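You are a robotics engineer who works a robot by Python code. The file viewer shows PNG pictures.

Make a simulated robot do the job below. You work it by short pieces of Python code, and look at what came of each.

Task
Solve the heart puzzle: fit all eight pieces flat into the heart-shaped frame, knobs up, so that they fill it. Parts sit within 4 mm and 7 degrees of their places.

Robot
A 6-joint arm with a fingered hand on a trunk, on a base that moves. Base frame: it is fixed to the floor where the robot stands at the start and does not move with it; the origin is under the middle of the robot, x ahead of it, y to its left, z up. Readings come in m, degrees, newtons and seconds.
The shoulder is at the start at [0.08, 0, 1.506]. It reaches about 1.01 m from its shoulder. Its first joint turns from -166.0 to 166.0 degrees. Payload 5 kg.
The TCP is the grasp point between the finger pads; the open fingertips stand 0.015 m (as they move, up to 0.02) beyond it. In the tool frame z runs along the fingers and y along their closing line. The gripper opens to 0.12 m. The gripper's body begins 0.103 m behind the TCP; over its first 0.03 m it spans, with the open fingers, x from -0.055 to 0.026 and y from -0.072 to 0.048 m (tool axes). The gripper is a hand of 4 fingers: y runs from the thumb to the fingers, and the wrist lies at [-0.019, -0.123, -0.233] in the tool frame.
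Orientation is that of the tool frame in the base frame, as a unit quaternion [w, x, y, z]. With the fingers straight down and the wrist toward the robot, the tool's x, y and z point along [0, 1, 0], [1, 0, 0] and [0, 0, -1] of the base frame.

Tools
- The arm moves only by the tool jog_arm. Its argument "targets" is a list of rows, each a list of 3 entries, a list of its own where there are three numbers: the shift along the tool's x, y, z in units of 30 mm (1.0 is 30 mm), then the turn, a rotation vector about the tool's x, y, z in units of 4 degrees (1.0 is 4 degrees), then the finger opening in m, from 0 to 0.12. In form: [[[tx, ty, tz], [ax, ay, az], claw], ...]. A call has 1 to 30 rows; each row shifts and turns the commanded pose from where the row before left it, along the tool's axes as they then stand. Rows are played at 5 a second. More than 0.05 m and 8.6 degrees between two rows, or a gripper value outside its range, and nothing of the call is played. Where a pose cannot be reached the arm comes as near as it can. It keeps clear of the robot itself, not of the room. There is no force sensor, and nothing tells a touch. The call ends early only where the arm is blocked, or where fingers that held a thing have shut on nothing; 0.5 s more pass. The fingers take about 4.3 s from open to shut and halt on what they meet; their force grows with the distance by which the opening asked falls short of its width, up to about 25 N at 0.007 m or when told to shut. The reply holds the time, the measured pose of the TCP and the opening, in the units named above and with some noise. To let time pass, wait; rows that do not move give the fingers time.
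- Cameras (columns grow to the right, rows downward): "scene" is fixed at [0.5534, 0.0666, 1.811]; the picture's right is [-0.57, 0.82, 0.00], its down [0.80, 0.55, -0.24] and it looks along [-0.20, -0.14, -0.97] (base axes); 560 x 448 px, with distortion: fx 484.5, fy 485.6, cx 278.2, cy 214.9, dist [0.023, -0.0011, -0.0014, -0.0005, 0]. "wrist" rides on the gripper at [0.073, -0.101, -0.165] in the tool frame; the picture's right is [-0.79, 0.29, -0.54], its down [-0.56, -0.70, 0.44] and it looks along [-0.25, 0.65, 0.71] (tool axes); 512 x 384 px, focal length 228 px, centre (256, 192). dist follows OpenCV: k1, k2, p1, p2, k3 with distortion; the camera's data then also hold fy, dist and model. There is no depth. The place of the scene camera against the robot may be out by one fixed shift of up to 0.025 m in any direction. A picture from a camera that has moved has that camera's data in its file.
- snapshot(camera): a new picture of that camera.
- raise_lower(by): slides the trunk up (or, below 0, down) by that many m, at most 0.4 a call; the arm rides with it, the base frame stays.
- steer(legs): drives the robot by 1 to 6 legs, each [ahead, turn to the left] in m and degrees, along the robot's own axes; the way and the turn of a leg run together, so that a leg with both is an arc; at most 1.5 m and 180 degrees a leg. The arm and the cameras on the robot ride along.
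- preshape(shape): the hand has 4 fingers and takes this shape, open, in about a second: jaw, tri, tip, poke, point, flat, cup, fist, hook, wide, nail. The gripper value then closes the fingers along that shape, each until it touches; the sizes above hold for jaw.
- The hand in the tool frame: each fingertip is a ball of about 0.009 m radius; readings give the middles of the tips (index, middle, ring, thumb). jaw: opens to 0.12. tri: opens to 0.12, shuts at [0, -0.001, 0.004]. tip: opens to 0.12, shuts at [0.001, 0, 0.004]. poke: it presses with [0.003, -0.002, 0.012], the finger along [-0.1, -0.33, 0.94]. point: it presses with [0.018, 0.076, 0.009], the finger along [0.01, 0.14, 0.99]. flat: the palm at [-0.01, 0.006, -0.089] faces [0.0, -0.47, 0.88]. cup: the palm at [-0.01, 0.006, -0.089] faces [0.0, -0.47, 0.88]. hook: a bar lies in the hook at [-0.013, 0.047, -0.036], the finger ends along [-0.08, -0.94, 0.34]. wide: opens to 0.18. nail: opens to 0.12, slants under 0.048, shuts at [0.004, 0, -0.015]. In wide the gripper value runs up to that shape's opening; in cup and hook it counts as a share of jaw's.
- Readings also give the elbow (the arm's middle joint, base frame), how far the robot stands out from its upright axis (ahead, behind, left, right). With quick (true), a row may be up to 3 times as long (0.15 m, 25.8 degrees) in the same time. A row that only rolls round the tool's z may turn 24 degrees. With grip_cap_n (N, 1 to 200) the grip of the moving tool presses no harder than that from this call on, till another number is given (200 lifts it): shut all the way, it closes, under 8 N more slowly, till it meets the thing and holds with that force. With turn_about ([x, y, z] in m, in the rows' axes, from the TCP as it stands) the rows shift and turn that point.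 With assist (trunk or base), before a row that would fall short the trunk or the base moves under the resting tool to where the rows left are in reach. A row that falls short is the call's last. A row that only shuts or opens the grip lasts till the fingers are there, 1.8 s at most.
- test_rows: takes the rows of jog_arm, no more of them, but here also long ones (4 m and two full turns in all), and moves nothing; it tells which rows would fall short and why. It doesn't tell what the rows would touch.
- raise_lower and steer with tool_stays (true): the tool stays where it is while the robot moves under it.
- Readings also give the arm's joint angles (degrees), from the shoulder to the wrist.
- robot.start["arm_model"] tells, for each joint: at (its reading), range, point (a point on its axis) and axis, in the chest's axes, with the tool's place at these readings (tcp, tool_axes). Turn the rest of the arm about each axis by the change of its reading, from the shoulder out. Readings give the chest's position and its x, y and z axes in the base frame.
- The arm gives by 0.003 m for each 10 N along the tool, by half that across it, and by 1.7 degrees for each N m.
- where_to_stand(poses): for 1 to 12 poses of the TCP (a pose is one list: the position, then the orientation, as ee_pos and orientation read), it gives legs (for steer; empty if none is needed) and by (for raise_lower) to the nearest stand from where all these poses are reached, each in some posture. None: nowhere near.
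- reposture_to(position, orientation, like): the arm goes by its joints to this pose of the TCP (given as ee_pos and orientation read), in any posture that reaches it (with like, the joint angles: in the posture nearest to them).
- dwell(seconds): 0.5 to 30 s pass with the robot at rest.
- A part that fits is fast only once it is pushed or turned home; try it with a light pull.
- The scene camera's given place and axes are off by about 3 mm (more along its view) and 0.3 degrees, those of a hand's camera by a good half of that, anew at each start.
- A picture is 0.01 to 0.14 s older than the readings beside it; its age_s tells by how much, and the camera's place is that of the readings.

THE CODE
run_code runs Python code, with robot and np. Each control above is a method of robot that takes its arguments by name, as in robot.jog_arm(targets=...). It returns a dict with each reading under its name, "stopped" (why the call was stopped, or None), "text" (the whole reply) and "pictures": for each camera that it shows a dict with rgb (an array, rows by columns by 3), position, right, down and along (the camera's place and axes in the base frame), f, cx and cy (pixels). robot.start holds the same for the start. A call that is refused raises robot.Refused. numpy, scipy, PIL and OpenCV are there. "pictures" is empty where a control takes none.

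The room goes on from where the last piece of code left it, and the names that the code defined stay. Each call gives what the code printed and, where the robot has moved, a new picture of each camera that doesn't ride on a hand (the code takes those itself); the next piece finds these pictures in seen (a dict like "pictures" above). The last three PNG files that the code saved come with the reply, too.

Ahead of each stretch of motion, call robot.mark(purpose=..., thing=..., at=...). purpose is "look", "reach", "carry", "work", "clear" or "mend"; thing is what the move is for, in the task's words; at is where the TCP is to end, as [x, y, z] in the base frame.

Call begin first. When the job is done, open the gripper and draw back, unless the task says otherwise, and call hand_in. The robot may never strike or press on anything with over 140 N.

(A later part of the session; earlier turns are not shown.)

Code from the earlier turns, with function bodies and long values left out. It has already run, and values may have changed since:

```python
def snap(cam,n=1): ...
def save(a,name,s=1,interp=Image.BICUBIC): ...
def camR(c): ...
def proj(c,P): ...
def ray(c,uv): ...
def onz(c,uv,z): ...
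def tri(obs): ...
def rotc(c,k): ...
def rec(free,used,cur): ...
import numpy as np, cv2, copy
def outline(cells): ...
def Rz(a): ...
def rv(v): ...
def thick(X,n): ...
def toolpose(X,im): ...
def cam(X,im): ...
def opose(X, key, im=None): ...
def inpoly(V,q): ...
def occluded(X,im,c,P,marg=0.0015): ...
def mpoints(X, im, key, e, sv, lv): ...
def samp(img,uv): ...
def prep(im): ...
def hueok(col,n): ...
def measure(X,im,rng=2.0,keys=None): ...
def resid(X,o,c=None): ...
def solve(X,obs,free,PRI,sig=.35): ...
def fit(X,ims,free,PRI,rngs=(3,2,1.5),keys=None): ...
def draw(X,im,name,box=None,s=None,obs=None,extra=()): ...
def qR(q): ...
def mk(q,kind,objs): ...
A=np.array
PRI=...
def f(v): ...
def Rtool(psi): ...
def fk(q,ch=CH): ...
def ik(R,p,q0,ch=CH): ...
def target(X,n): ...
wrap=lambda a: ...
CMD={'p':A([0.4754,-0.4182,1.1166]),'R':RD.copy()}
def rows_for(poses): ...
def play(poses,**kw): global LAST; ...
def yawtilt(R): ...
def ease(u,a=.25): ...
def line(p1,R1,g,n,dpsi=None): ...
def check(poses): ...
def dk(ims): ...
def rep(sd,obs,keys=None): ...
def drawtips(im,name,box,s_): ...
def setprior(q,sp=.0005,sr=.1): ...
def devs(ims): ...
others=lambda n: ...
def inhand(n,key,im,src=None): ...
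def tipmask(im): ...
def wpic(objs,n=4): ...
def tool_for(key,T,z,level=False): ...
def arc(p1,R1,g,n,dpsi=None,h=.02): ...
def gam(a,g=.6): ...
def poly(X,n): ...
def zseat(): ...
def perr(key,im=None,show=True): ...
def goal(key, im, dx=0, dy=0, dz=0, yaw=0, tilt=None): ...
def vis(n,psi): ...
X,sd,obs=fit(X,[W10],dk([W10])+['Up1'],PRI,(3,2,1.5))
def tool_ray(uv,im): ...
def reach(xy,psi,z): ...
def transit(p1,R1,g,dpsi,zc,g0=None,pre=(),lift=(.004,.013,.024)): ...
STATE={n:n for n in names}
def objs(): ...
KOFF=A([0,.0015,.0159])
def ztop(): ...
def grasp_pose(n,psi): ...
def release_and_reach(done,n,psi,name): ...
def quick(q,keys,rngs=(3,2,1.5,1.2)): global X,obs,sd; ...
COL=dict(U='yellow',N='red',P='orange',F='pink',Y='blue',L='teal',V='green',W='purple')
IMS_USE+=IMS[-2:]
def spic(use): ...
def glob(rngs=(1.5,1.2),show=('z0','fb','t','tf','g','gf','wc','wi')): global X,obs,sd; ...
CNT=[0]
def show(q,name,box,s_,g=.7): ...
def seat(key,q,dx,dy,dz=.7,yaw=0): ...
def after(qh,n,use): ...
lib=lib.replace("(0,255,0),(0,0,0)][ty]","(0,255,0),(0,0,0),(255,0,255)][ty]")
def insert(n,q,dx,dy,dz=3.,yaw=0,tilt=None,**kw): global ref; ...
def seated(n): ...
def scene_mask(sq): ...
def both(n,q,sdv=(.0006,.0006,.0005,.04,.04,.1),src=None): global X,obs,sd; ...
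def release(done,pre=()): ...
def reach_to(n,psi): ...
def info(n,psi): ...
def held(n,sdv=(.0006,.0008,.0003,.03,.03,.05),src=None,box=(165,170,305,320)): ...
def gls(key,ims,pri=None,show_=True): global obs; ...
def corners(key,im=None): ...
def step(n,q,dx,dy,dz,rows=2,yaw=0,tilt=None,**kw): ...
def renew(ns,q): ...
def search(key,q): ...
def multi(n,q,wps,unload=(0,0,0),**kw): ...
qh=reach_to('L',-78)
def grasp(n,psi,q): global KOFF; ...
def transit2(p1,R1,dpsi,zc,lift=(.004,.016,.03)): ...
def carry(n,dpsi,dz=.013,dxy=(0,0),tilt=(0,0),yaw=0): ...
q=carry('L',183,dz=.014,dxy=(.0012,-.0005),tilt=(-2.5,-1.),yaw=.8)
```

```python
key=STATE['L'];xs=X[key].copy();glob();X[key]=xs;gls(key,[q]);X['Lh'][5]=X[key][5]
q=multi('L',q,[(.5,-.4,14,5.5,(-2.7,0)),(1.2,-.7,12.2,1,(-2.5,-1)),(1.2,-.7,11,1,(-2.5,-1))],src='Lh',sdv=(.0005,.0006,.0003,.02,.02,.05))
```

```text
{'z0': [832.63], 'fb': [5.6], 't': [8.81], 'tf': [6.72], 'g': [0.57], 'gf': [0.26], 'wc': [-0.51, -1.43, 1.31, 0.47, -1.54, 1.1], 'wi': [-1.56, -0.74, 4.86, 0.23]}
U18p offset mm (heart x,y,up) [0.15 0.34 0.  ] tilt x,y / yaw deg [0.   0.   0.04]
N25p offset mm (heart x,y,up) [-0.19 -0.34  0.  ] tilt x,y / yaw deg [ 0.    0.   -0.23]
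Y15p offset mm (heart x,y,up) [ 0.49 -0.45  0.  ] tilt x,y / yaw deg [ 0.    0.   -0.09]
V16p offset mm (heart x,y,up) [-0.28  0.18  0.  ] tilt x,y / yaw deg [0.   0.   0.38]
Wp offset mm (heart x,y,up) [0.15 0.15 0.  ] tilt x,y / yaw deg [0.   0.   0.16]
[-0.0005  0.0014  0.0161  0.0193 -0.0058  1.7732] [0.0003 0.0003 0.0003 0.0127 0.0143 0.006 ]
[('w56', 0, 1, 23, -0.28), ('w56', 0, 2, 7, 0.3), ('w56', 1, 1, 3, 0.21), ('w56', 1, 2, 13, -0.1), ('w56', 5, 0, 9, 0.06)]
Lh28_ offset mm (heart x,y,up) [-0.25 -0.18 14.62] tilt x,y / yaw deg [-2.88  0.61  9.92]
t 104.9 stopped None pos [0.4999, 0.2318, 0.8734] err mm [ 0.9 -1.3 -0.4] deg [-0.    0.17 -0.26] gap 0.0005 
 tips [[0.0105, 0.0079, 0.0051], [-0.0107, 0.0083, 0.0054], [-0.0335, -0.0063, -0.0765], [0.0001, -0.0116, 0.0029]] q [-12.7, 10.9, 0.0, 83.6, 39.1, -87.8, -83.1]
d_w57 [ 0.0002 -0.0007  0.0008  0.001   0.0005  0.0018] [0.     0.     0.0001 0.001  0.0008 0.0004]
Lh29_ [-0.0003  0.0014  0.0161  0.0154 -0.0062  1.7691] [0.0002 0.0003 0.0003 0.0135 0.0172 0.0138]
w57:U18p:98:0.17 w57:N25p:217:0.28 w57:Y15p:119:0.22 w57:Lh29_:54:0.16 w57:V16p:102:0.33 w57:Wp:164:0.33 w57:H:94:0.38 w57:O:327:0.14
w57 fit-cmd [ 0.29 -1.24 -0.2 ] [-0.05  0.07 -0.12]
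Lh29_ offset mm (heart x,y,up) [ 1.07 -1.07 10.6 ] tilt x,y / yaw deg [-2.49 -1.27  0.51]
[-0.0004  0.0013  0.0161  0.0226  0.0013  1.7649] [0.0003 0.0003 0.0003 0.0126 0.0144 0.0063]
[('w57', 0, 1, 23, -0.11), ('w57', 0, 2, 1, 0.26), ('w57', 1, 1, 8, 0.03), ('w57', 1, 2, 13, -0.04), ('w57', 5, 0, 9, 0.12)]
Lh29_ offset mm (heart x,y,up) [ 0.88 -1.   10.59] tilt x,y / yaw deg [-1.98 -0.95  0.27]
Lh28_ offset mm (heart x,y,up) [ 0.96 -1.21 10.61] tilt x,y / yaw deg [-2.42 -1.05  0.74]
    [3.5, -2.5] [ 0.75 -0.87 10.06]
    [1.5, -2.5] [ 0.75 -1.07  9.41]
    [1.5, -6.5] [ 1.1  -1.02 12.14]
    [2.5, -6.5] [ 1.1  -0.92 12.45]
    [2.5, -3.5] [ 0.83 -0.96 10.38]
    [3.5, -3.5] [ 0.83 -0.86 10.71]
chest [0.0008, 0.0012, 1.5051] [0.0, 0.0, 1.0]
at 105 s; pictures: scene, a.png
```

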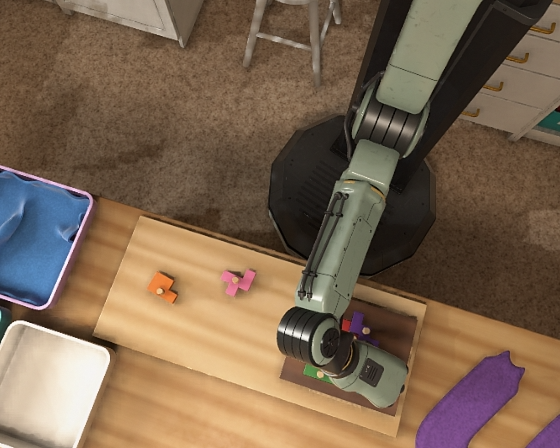

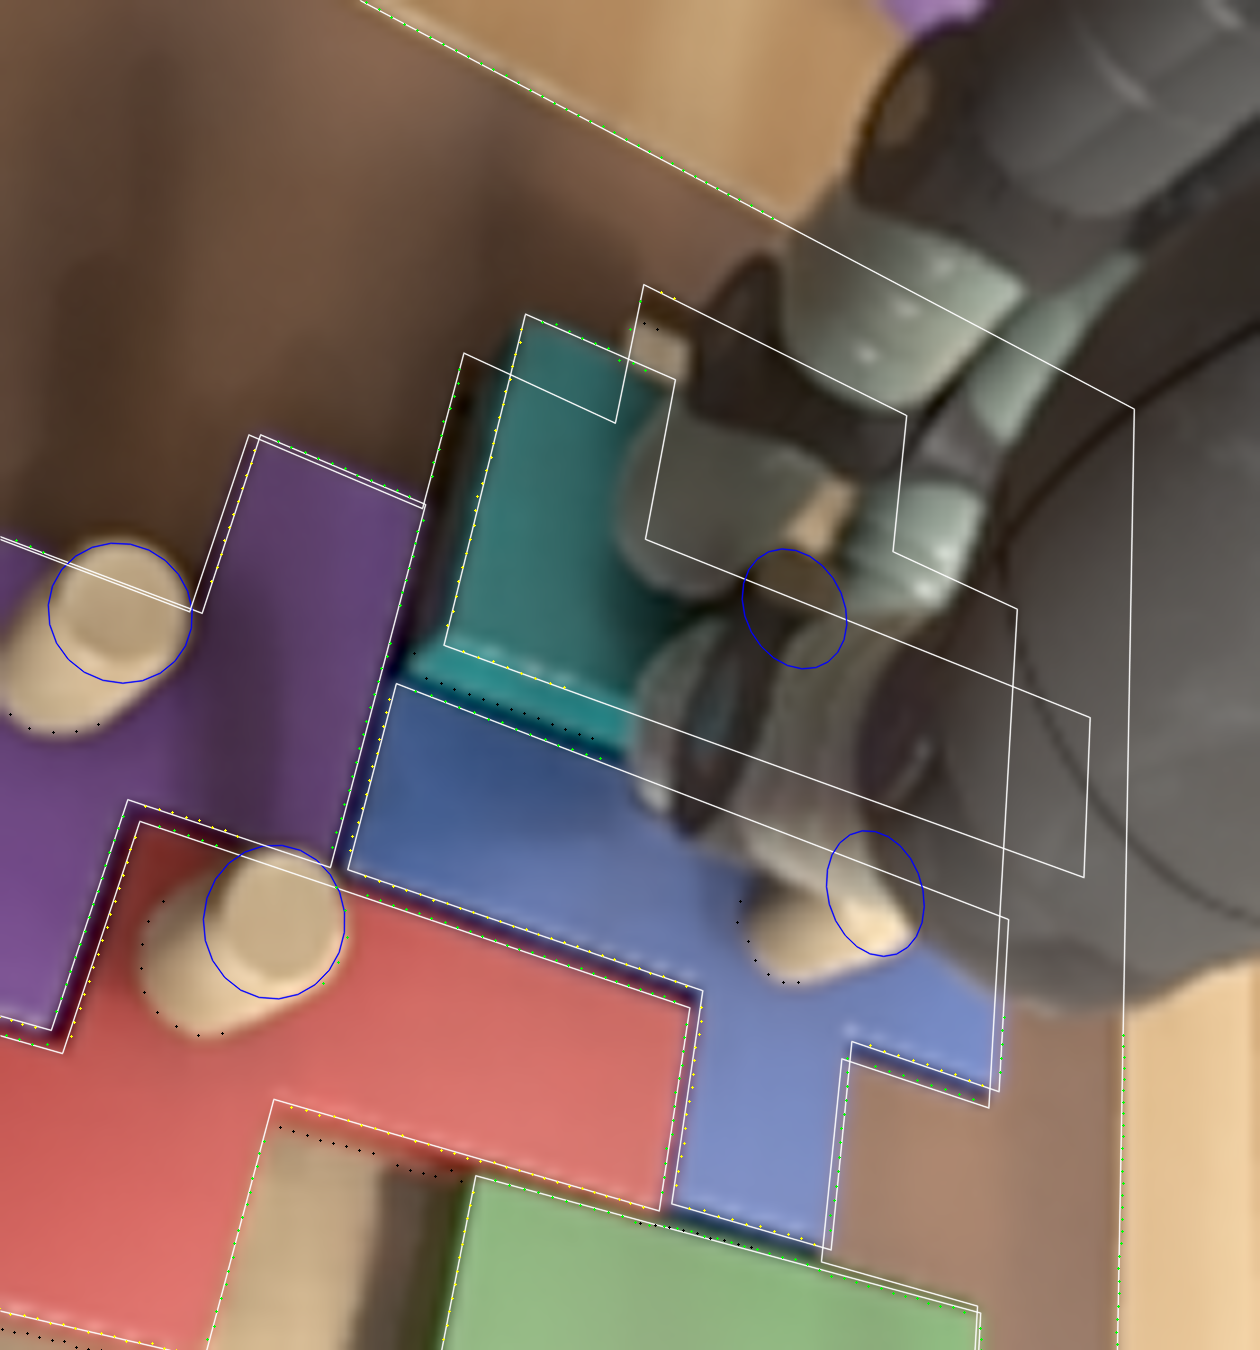

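```python
tl=(-2.2,-1.)
q=multi('L',q,[(.9,-.8,9,.6,tl),(.8,-.6,7.9,.7,tl),(-.1,-.5,7.8,.7,tl),(-.15,-.45,7.1,.7,tl),(-.15,-.4,6.1,.7,tl)],sdv=(.0003,.0003,.0003,.015,.015,.03))
```

```text
t 106.1 stopped None pos [0.4985, 0.2303, 0.8691] err mm [-0.2 -1.6 -0.2] deg [ 0.14 -0.1  -0.24] gap 0.0005 
 tips [[0.0105, 0.0079, 0.0051], [-0.0107, 0.0083, 0.0054], [-0.0335, -0.0063, -0.0765], [0.0001, -0.0116, 0.0029]] q [-12.6, 10.7, 0.0, 83.0, 39.4, -87.3, -84.4]
d_w58 [-0.0001 -0.0008 -0.0003  0.0007  0.0007  0.0008] [0.     0.     0.0001 0.0009 0.0008 0.0004]
Lh30_ [-0.0002  0.0013  0.0162  0.0256  0.0101  1.7778] [0.0002 0.0002 0.0003 0.0108 0.0125 0.0118]
w58:U18p:99:0.18 w58:N25p:231:0.21 w58:Y15p:103:0.20 w58:Lh30_:56:0.28 w58:V16p:123:0.33 w58:Wp:150:0.37 w58:H:96:0.33 w58:O:330:0.13
w58 fit-cmd [ 0.3  -0.69  0.18] [ 0.16 -0.15 -0.12]
Lh30_ offset mm (heart x,y,up) [ 0.4  -0.27  6.39] tilt x,y / yaw deg [-1.95 -1.06  1.46]
[-0.0002  0.0013  0.0162  0.022   0.0064  1.7795] [0.0002 0.0002 0.0003 0.0111 0.0117 0.0058]
[('w58', 0, 1, 23, 0.13), ('w58', 0, 2, 14, -0.46), ('w58', 1, 1, 9, 0.02), ('w58', 5, 0, 10, 0.01)]
Lh30_ offset mm (heart x,y,up) [ 0.46 -0.31  6.38] tilt x,y / yaw deg [-2.2  -1.21  1.56]
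Lh29_ offset mm (heart x,y,up) [ 0.43 -0.69  6.49] tilt x,y / yaw deg [-2.47 -1.14  0.71]
    [3.5, -2.5] [-0.34  0.47  5.85]
    [1.5, -2.5] [-0.32 -0.6   5.05]
    [1.5, -6.5] [ 1.79 -0.51  8.09]
    [2.5, -6.5] [1.78 0.01 8.48]
    [2.5, -3.5] [ 0.17 -0.06  6.17]
    [3.5, -3.5] [0.16 0.49 6.58]
chest [0.0001, 0.0009, 1.505] [0.0001, 0.0, 1.0]
at 106 s; pictures: scene, a.png
```

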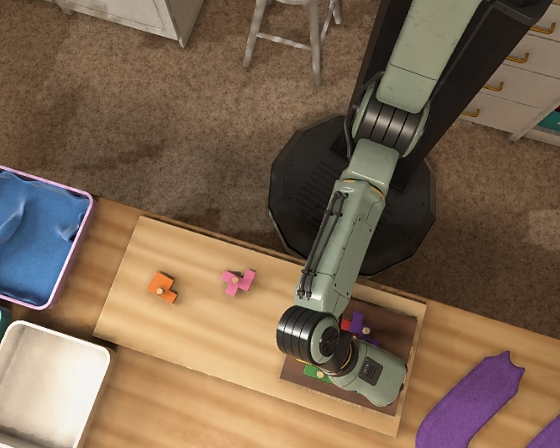

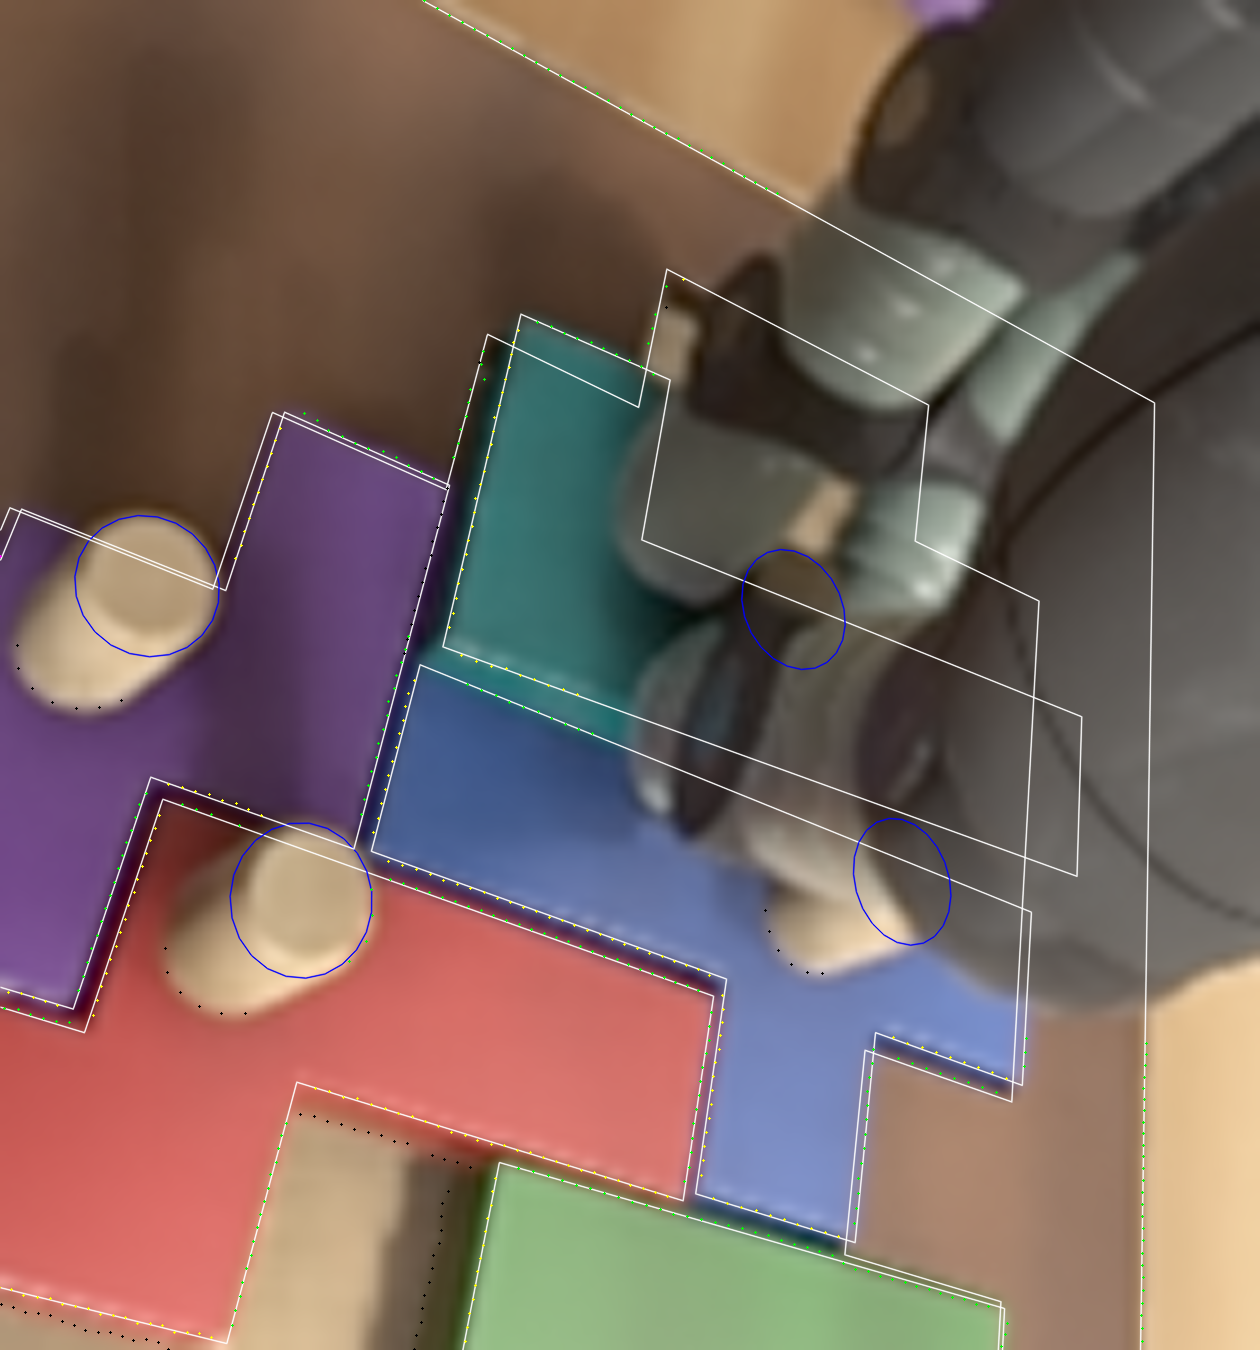

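```python
q=multi('L',q,[(.2,0,5.8,.9,(-2.2,-1)),(.15,.25,5.2,.7,(-2.1,-.9)),(.15,.25,4.2,.7,(-1.7,-.6)),(.15,.25,3.1,.7,(-1.2,-.4))],sdv=(.0003,.0003,.0003,.02,.02,.03))
```

```text
t 107.2 stopped None pos [0.498, 0.2314, 0.866] err mm [-0.5 -0.5 -0.1] deg [ 0.14 -0.05 -0.07] gap 0.0006 
 tips [[0.0105, 0.0079, 0.0051], [-0.0115, 0.0075, 0.0043], [-0.0335, -0.0063, -0.0765], [0.0001, -0.0116, 0.0029]] q [-13.0, 11.0, 0.0, 82.3, 38.5, -87.1, -83.2]
d_w59 [-0.0013  0.0002 -0.0001  0.0014  0.0015  0.0012] [0.     0.     0.0001 0.0009 0.0008 0.0004]
Lh31_ [-0.0003  0.0013  0.0161  0.0172  0.0058  1.7778] [0.0002 0.0003 0.0003 0.0136 0.0171 0.0131]
w59:U18p:102:0.17 w59:N25p:210:0.28 w59:Y15p:110:0.26 w59:Lh31_:39:0.17 w59:V16p:111:0.34 w59:Wp:164:0.32 w59:H:80:0.37 w59:O:336:0.13
w59 fit-cmd [ 0.21 -0.84 -0.09] [ 0.21 -0.07  0.03]
Lh31_ offset mm (heart x,y,up) [0.14 0.25 2.88] tilt x,y / yaw deg [-1.22 -0.74  0.76]
[-0.0002  0.0013  0.0161  0.0097 -0.0019  1.7814] [0.0003 0.0003 0.0003 0.014  0.0157 0.007 ]
[('w59', 0, 1, 23, 0.15), ('w59', 1, 1, 6, 0.04), ('w59', 5, 0, 8, -0.02)]
Lh31_ offset mm (heart x,y,up) [0.32 0.16 2.89] tilt x,y / yaw deg [-1.74 -1.07  0.96]
Lh30_ offset mm (heart x,y,up) [0.06 0.41 2.83] tilt x,y / yaw deg [-1.14 -0.47  0.86]
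    [3.5, -2.5] [-0.18  0.64  2.53]
    [1.5, -2.5] [-0.17 -0.02  1.82]
    [1.5, -6.5] [1.14 0.03 4.22]
    [2.5, -6.5] [1.13 0.35 4.57]
    [2.5, -3.5] [0.14 0.31 2.74]
    [3.5, -3.5] [0.13 0.66 3.11]
chest [-0.0, 0.0009, 1.5051] [0.0, 0.0, 1.0]
at 107 s; pictures: scene, a.png
```

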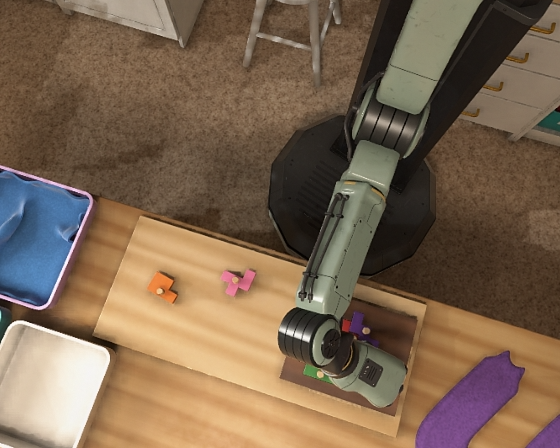

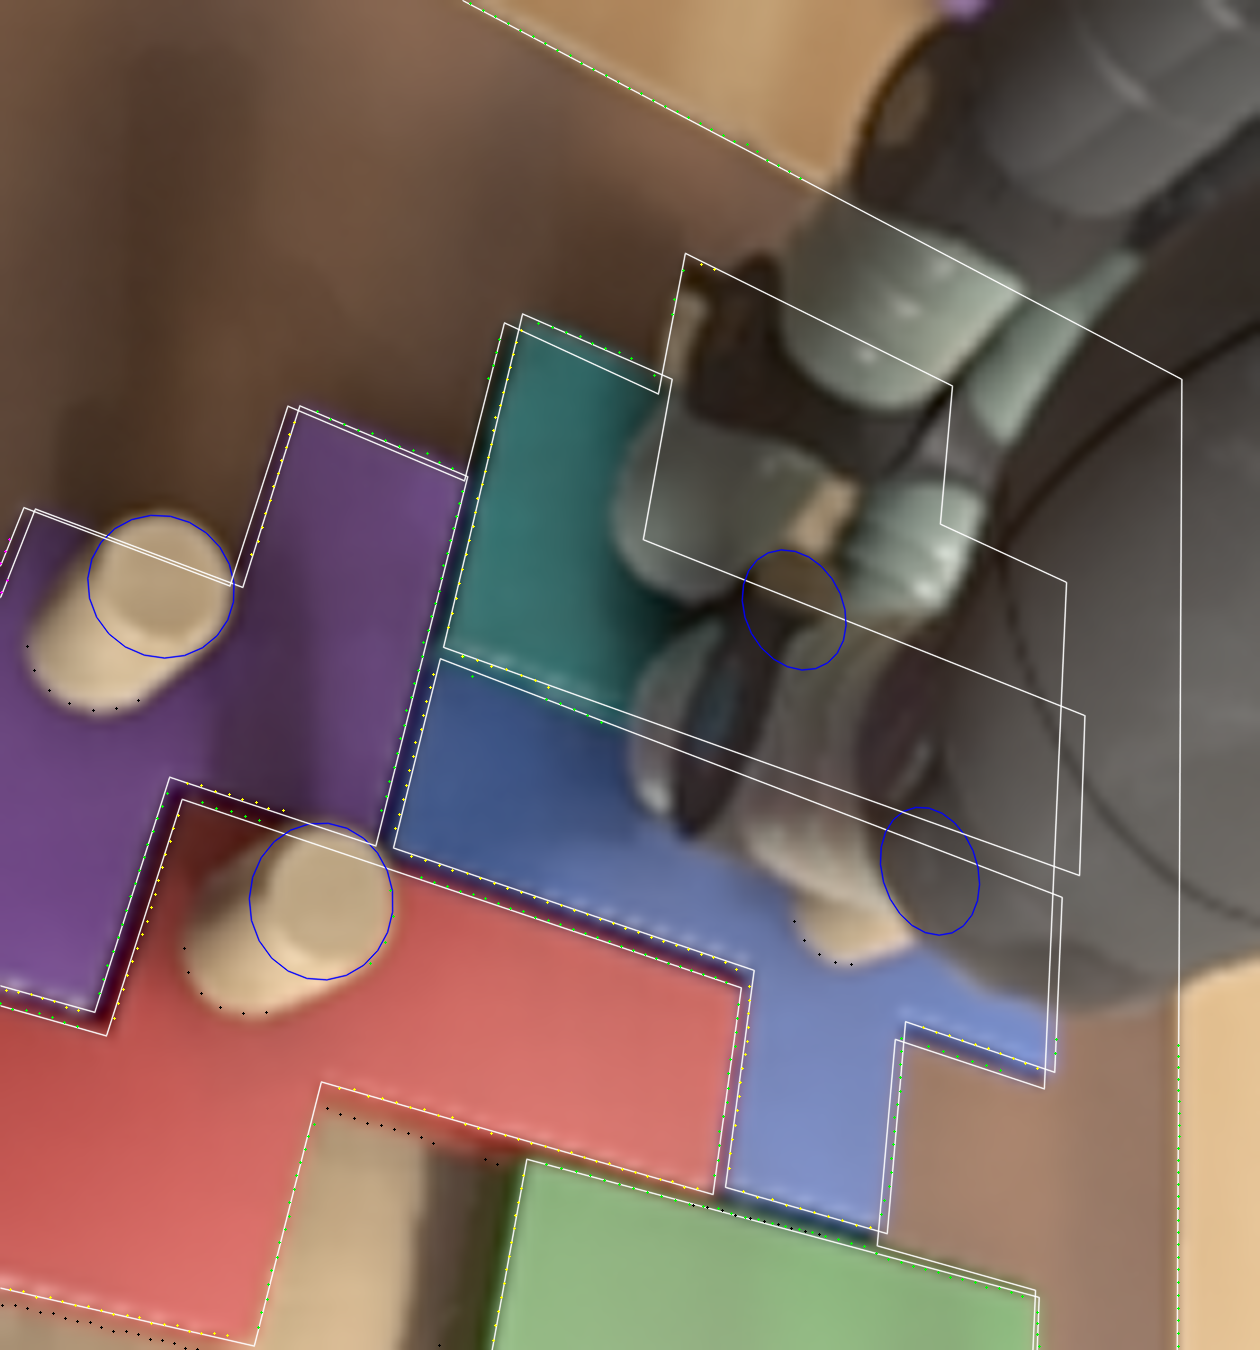

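```python
key=STATE['L']
play([(*goal(key,q,-.3,.2,1.9,.2,(-.9,-.6)),0.),(*goal(key,q,-.5,.2,.8,0,(-.3,-.3)),0.)])
for n in 'YN': CNT[0]+=1;k=f'{n}{CNT[0]}p';X[k]=X[STATE[n]].copy();PRI[k]=(X[k].copy(),A([.0005,.0005,.01]));STATE[n]=k
q=release('L')
```

```text
t 107.8 stopped None pos [0.4994, 0.2313, 0.8637] err mm [ 0.2 -0.3 -0.3] deg [-0.14  0.11 -0.13] gap 0.0006 
 tips [[0.0105, 0.0079, 0.0051], [-0.0115, 0.0075, 0.0043], [-0.0335, -0.0063, -0.0765], [0.0001, -0.0116, 0.0029]] q [-13.4, 11.7, 0.0, 81.5, 37.2, -87.4, -81.2]
t 109.3 stopped None pos [0.4995, 0.2311, 0.864] err mm [ 0.3 -0.5 -0. ] deg [-0.02  0.   -0.13] gap 0.012 
 tips [[0.0111, 0.0153, 0.0049], [-0.011, 0.0151, 0.0053], [-0.0331, -0.0082, -0.0676], [0.0009, -0.0156, 0.0045]] q [-13.4, 11.7, 0.0, 81.6, 37.1, -87.4, -81.2]
d_w60 [-0.001  -0.0009  0.0002  0.0005 -0.0001  0.0016] [0.     0.     0.0001 0.001  0.0008 0.0004]
Lp [0.4996 0.2319 5.0192] [0.0002 0.0004 0.0166]
w60:U18p:104:0.16 w60:N33p:158:0.33 w60:Y32p:75:0.58 w60:Lp:42:0.20 w60:V16p:107:0.30 w60:Wp:165:0.35 w60:H:56:0.23 w60:O:312:0.13
w60 fit-cmd [ 0.16 -1.33  0.03] [-0.14 -0.05  0.  ]
Lp offset mm (heart x,y,up) [-0.94  0.25  0.  ] tilt x,y / yaw deg [0.   0.   0.53]
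at 109 s; pictures: scene, a.png
```

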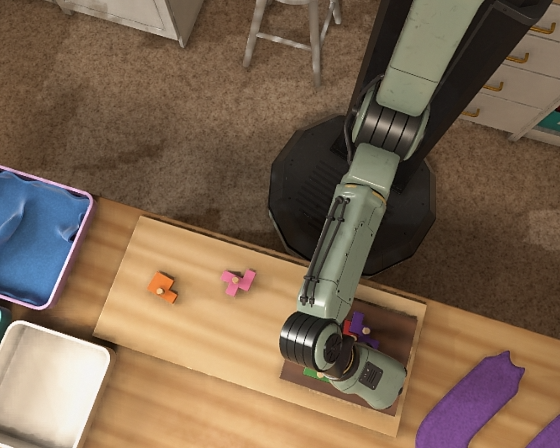

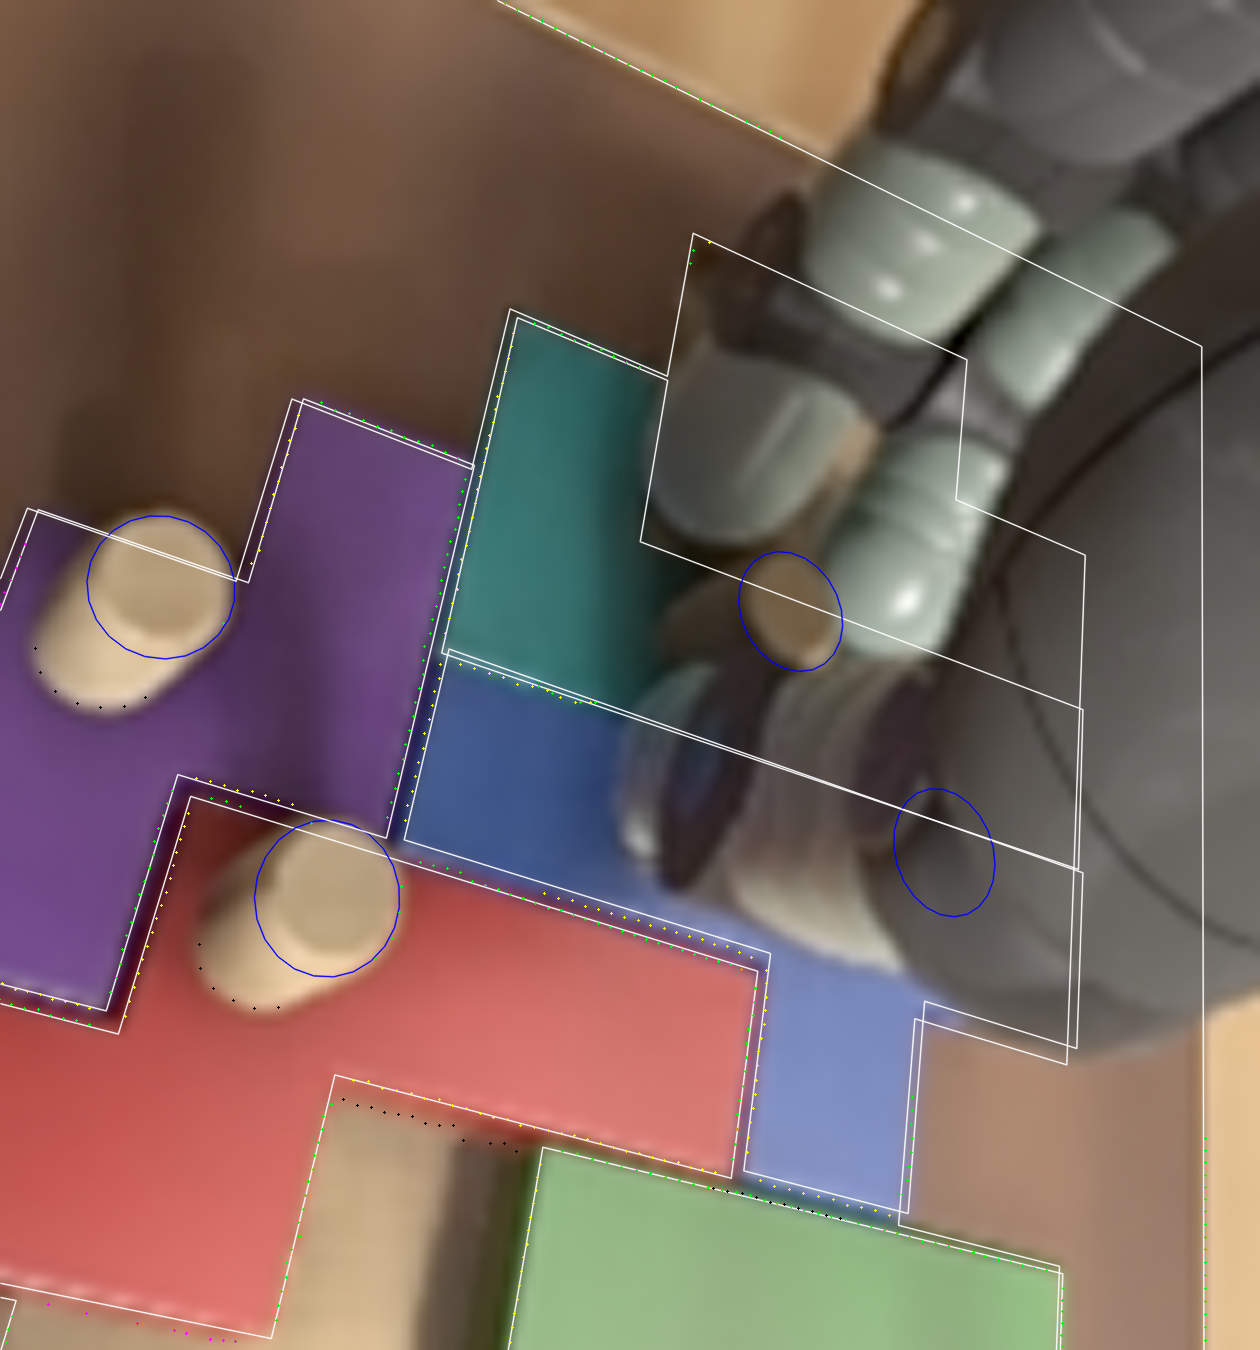

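```python
qh=reach_to('P',68)
```

```text
t 112.9 stopped None pos [0.608, -0.1711, 0.8811] err mm [-0.1 -1.3  0.2] deg [-0.16 -0.2   0.21] gap 0.0238 
 tips [[0.0103, 0.0212, 0.0056], [-0.0108, 0.0206, 0.0047], [-0.0329, -0.0085, -0.0653], [-0.0006, -0.0222, 0.0047]] q [30.4, 30.8, 0.0, 55.3, 36.6, -91.9, -99.3]
d_w61 [ 0.0001  0.0005 -0.0003  0.0014  0.0011 -0.0002] [0.0002 0.0003 0.0004 0.0007 0.0014 0.0007]
P [ 0.6089 -0.1674  1.6712] [0.0003 0.0003 0.0081]
w61:U18p:69:0.41 w61:N33p:75:0.40 w61:P:58:0.27 w61:F:152:0.31 w61:Y32p:34:0.44 w61:Lp:18:0.27 w61:V16p:43:0.37 w61:H:30:0.29 w61:O:49:0.14
w61 fit-cmd [-0.52 -2.08  1.15] [ 0.03 -0.2   0.19]
{'z0': [832.66], 'fb': [5.53], 't': [8.81], 'tf': [6.72], 'g': [0.59], 'gf': [0.26], 'wc': [-0.46, -1.48, 1.28, 0.18, -1.42, 1.06], 'wi': [-1.67, -0.87, 4.27, 0.23]}
U18p offset mm (heart x,y,up) [0.15 0.34 0.  ] tilt x,y / yaw deg [0.   0.   0.04]
N33p offset mm (heart x,y,up) [-0.14 -0.4   0.  ] tilt x,y / yaw deg [ 0.    0.   -0.56]
Y32p offset mm (heart x,y,up) [-0.15 -0.17  0.  ] tilt x,y / yaw deg [0.   0.   0.28]
Lp offset mm (heart x,y,up) [-0.91  0.16  0.  ] tilt x,y / yaw deg [0.   0.   0.63]
V16p offset mm (heart x,y,up) [-0.36  0.21  0.  ] tilt x,y / yaw deg [0.  0.  0.3]
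Wp offset mm (heart x,y,up) [0.21 0.3  0.  ] tilt x,y / yaw deg [0.   0.   0.37]
P [ 0.6089 -0.1677  1.6729] [0.0002 0.0001 0.0014]
w61:U18p:69:0.39 w61:N33p:74:0.41 w61:P:58:0.26 w61:F:150:0.30 w61:Y32p:37:0.46 w61:Lp:17:0.26 w61:V16p:43:0.37 w61:H:31:0.28 w61:O:49:0.14 s62:U18p:83:0.25 s62:N33p:67:0.32 s62:F:69:0.30 s62:Y32p:78:0.33 s62:Lp:56:0.23 s62:V16p:71:0.35 s62:Wp:61:0.35 s62:H:97:0.32 s62:O:259:0.29
w61 fit-cmd [-0.45 -2.14  1.21] [-0.   -0.18  0.18]
at 113 s; pictures: scene, a.png, b.png
```

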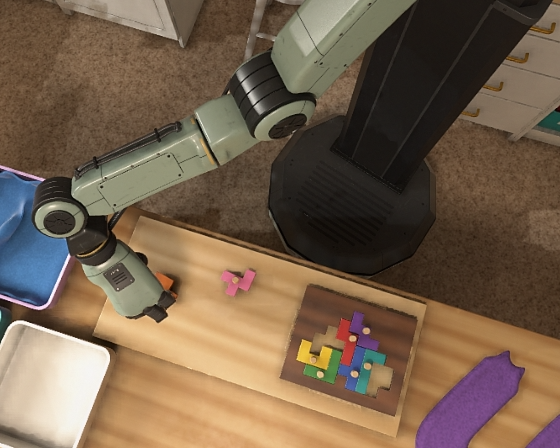

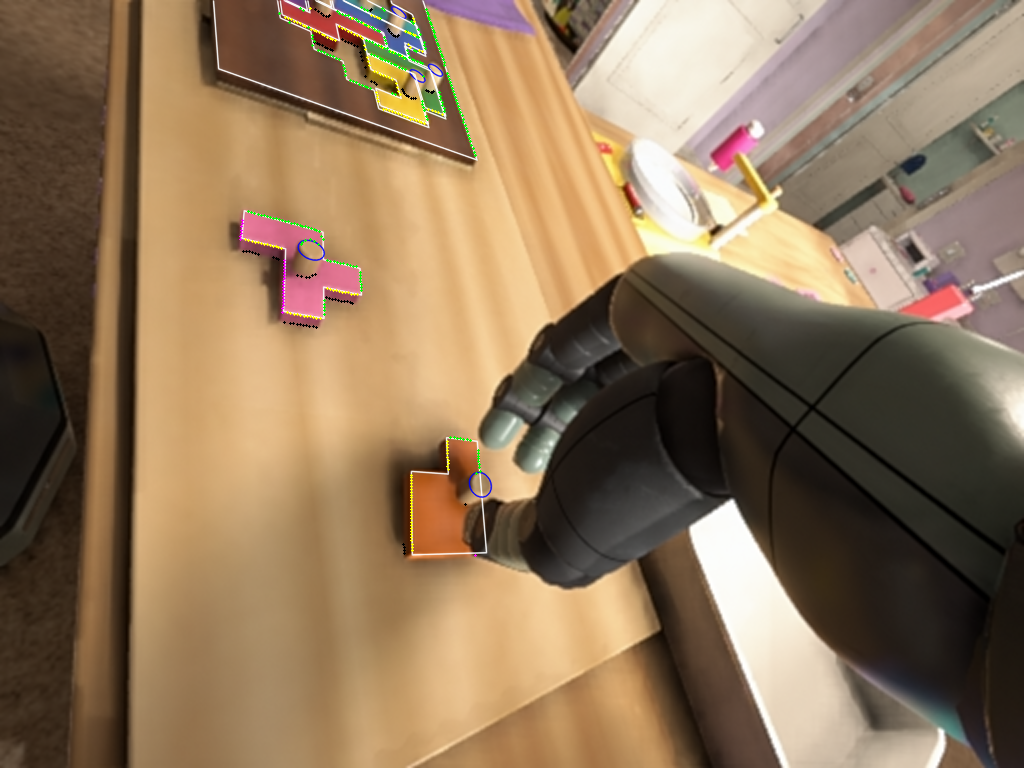

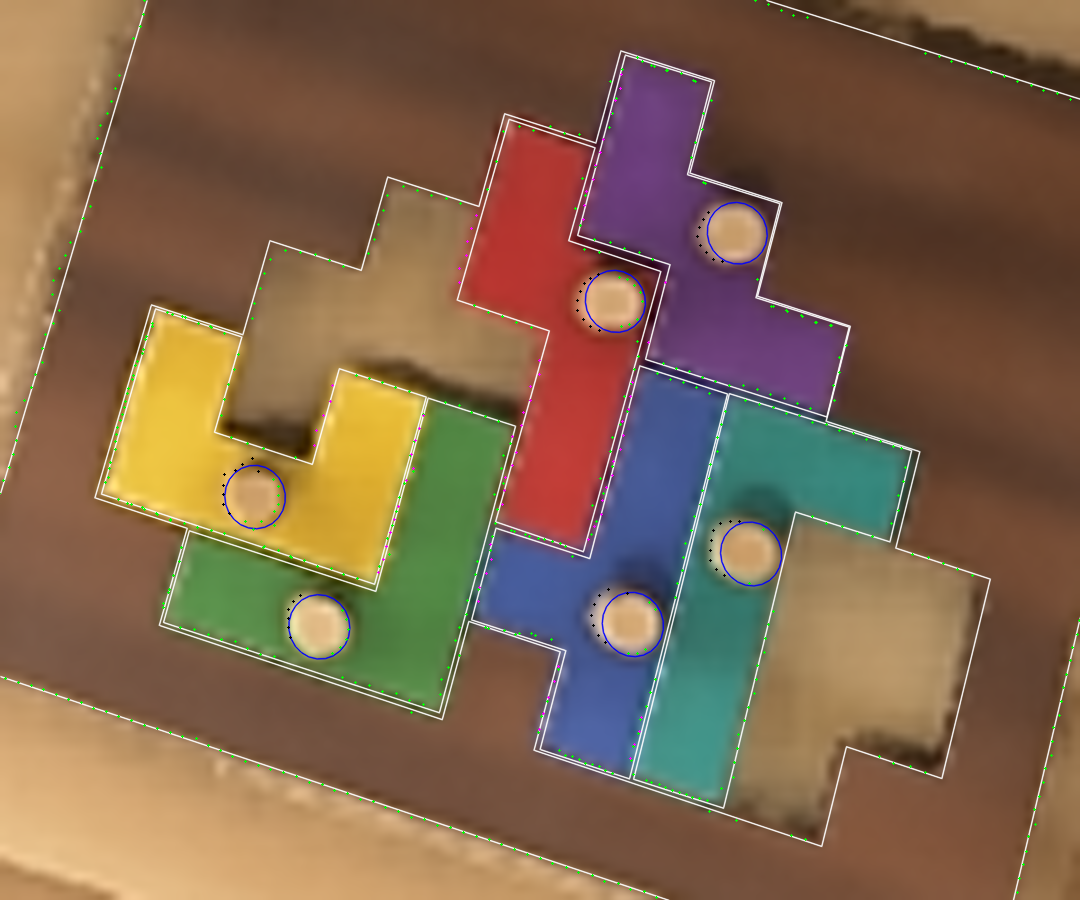

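```python
qg=grasp('P',68,qh)
```

```text
t 115.9 stopped None pos [0.6076, -0.17, 0.8585] err mm [-0.8 -2.   3.1] deg [-0.29 -0.29  0.1 ] gap 0.002 
 tips [[0.0116, 0.0113, 0.005], [-0.0109, 0.0085, 0.005], [-0.0328, -0.0078, -0.0728], [0.0002, -0.0108, 0.0041]] q [30.1, 31.9, 0.0, 49.2, 36.4, -87.6, -102.1]
d_w63 [-0.0004  0.0008 -0.0002 -0.0002 -0.     -0.001 ] [0.0002 0.0003 0.0003 0.0008 0.0014 0.0008]
Pb [ 0.6094 -0.1676  1.6548] [0.0003 0.0005 0.0107]
w63:U18p:64:0.39 w63:N33p:13:0.31 w63:Pb:39:0.26 w63:F:160:0.31 w63:Y32p:16:0.55 w63:V16p:36:0.38 w63:H:22:0.16 w63:O:36:0.10
w63 fit-cmd [ 0.09 -2.65  2.53] [-0.35 -0.35  0.14]
{'z0': [832.74], 'fb': [5.51], 't': [8.79], 'tf': [6.69], 'g': [0.61], 'gf': [0.25], 'wc': [-0.45, -1.46, 1.29, 0.28, -1.46, 1.08], 'wi': [-1.78, -1.08, 4.38, 0.31]}
U18p offset mm (heart x,y,up) [0.15 0.34 0.  ] tilt x,y / yaw deg [0.   0.   0.04]
N33p offset mm (heart x,y,up) [-0.14 -0.41  0.  ] tilt x,y / yaw deg [ 0.    0.   -0.57]
Y32p offset mm (heart x,y,up) [-0.17 -0.18  0.  ] tilt x,y / yaw deg [0.   0.   0.26]
Lp offset mm (heart x,y,up) [-0.92  0.15  0.  ] tilt x,y / yaw deg [0.   0.   0.64]
V16p offset mm (heart x,y,up) [-0.36  0.21  0.  ] tilt x,y / yaw deg [0.   0.   0.31]
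Wp offset mm (heart x,y,up) [0.2  0.29 0.  ] tilt x,y / yaw deg [0.   0.   0.36]
moved on closing [ 0.44  0.16 -1.  ]
in hand [ 0.0004  0.0032  0.0164  0.      0.     -1.1046] U was [-0.0001  0.0012  0.0159  0.0209 -0.0151  1.8583] [0.0003, 0.0001, 1.5063]
at 116 s; pictures: scene, a.png
```

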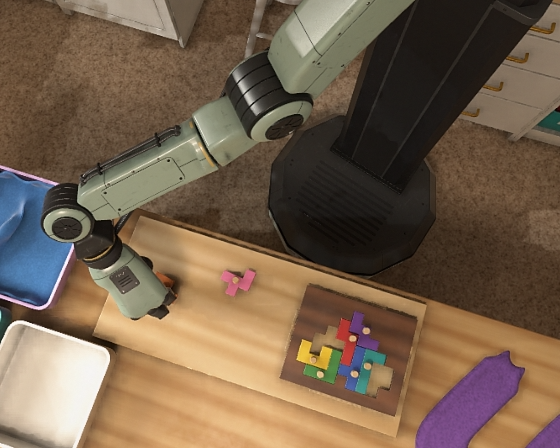

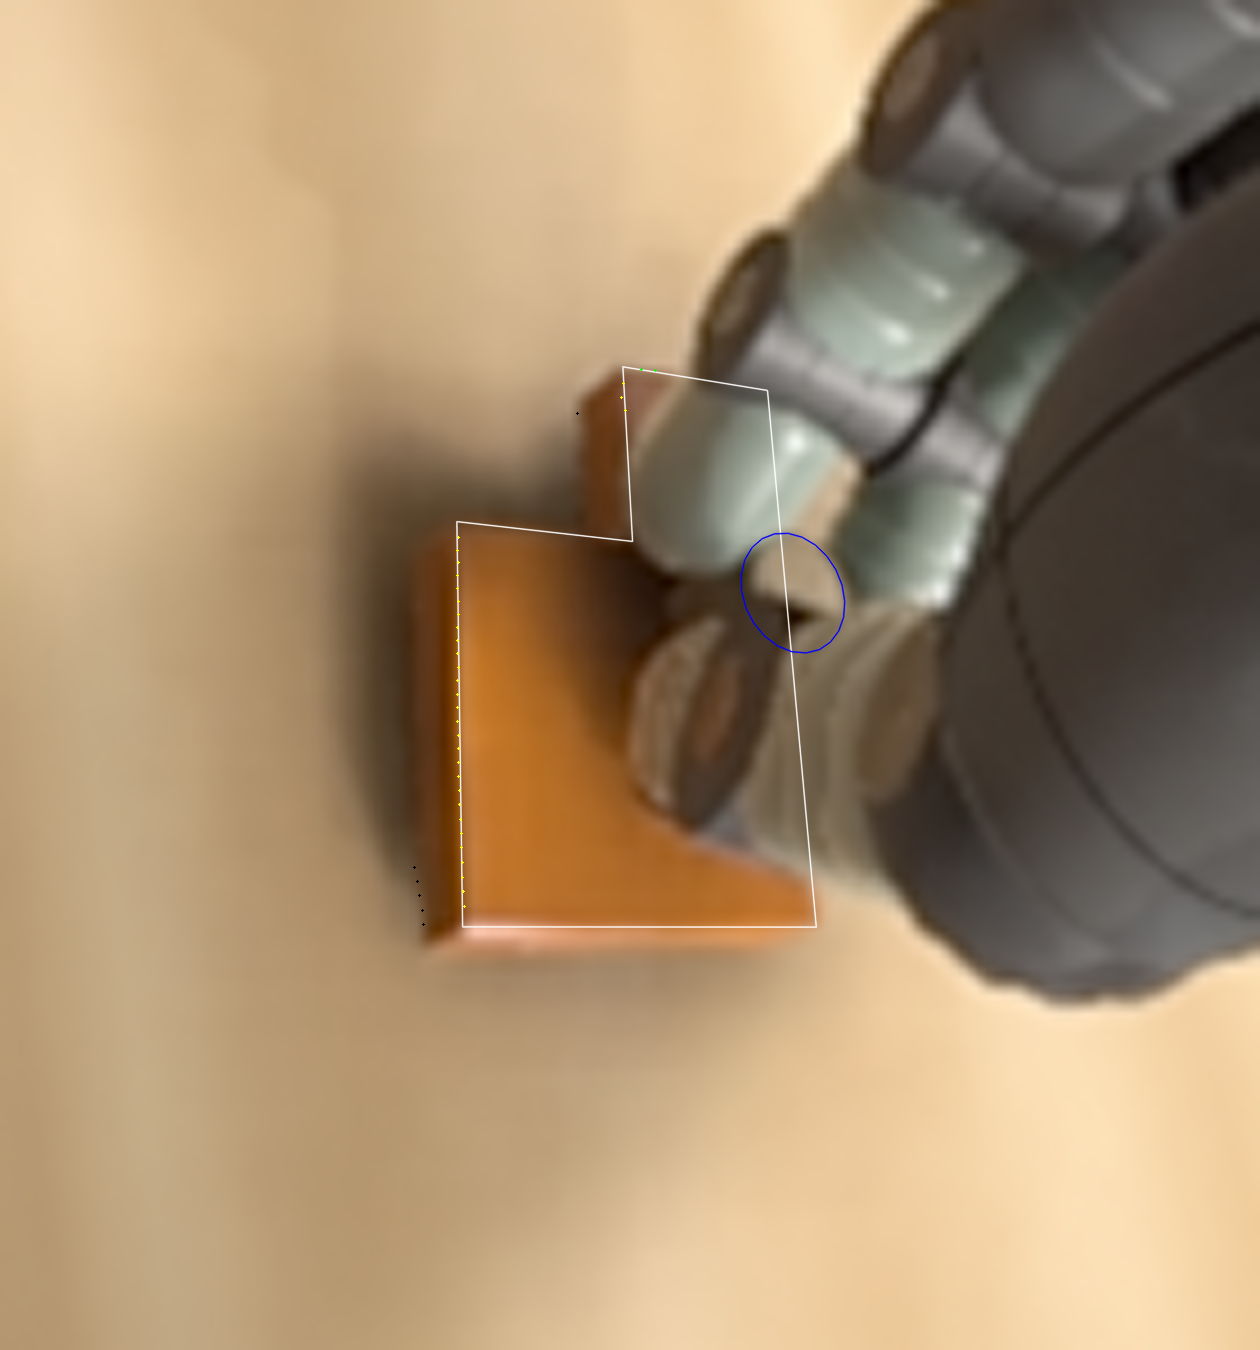

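```python
lib=lib.replace("    if n in'HO': return (dh<16)","    if n=='P': return ((dh<9)&(h[:,1]>.22)&(h[:,2]>.6))|((dh<13)&(h[:,1]>.68))\n    if n in'HO': return (dh<16)");exec(lib)
quick(qg,['Pb']);gls('Pb',[qg],(X['Pb'].copy(),A([.003,.003,.1])));inhand('P','Ph',qg,'Pb');print(X['Ph'])
q=carry('P',-78,dz=.0135,dxy=(-.0005,-.0005),tilt=(-3,0))
```

```text
d_w63 [-0.0005  0.0008 -0.0002 -0.0002 -0.     -0.0011] [0.0002 0.0003 0.0003 0.0008 0.0014 0.0008]
Pb [ 0.6091 -0.1675  1.6714] [0.0003 0.0004 0.0104]
w63:U18p:63:0.41 w63:N33p:14:0.34 w63:Pb:46:0.37 w63:F:159:0.30 w63:Y32p:16:0.55 w63:V16p:37:0.37 w63:H:22:0.15 w63:O:36:0.10
w63 fit-cmd [ 0.06 -2.63  2.55] [-0.35 -0.35  0.14]
[ 0.609  -0.1679  1.6599] [0.0002 0.0002 0.0039]
[('w63', 2, 2, 5, -0.53), ('w63', 3, 0, 4, -0.21), ('w63', 4, 1, 28, 0.46), ('w63', 4, 2, 4, 0.21), ('w63', 5, 5, 15, -0.68)]
Pb offset mm (heart x,y,up) [-435.27   32.92   -5.51] tilt x,y / yaw deg [ 0.    0.   78.07]
[ 0.0007  0.0027  0.0164  0.      0.     -1.1001]
t 120.1 stopped None pos [0.5084, 0.2547, 0.8783] err mm [-0.8 -2.6  1. ] deg [0.1  0.1  0.03] gap 0.0019 
 tips [[0.0116, 0.0113, 0.005], [-0.0109, 0.0085, 0.005], [-0.0334, -0.0052, -0.0777], [-0.0006, -0.0112, 0.0027]] q [-41.0, 1.0, 0.0, 96.1, -30.6, -71.3, 54.5]
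search yaw -1.5000000000000002 949
d_w64 [-0.0004  0.0006  0.0012  0.0023  0.0014  0.0011] [0.0001 0.0001 0.0002 0.0009 0.0014 0.0008]
Ph34_ [ 0.0007  0.0028  0.0164 -0.0013  0.0129 -1.109 ] [0.0002 0.0003 0.0003 0.0152 0.015  0.0102]
w64:U18p:5:0.33 w64:N33p:76:0.43 w64:Ph34_:65:0.23 w64:Y32p:12:0.56 w64:Lp:44:0.45 w64:Wp:149:0.33 w64:H:124:0.25 w64:O:82:0.22
w64 fit-cmd [-0.28 -0.75  0.07] [0.2  0.06 0.2 ]
Ph34_ offset mm (heart x,y,up) [-0.49 -0.05 14.1 ] tilt x,y / yaw deg [-3.4  -0.85 -0.3 ]
[ 0.0009  0.0031  0.0164 -0.0093  0.0015 -1.1005] [0.0002 0.0003 0.0003 0.0134 0.0164 0.0069]
[('w64', 1, 0, 2, 0.07), ('w64', 2, 1, 3, 0.13), ('w64', 2, 2, 7, 0.09), ('w64', 3, 0, 6, 0.15), ('w64', 4, 1, 23, 0.28), ('w64', 4, 2, 24, -0.28), ('w64', 5, 5, 2, 0.97)]
Ph34_ offset mm (heart x,y,up) [-0.74 -0.48 14.06] tilt x,y / yaw deg [-3.52 -0.05  0.16]
    [2.5, -3.5] [-0.83 -0.56 12.25]
    [2.5, -6.5] [-0.66 -0.45 15.86]
    [3.5, -6.5] [-0.66 -0.39 15.87]
    [3.5, -5.5] [-0.72 -0.43 14.65]
    [4.5, -5.5] [-0.72 -0.37 14.66]
    [4.5, -3.5] [-0.83 -0.45 12.28]
[0.0008, 0.0003, 1.5063] [0.0, 0.0001, 1.0]
at 120 s; pictures: scene, a.png, c.png
```

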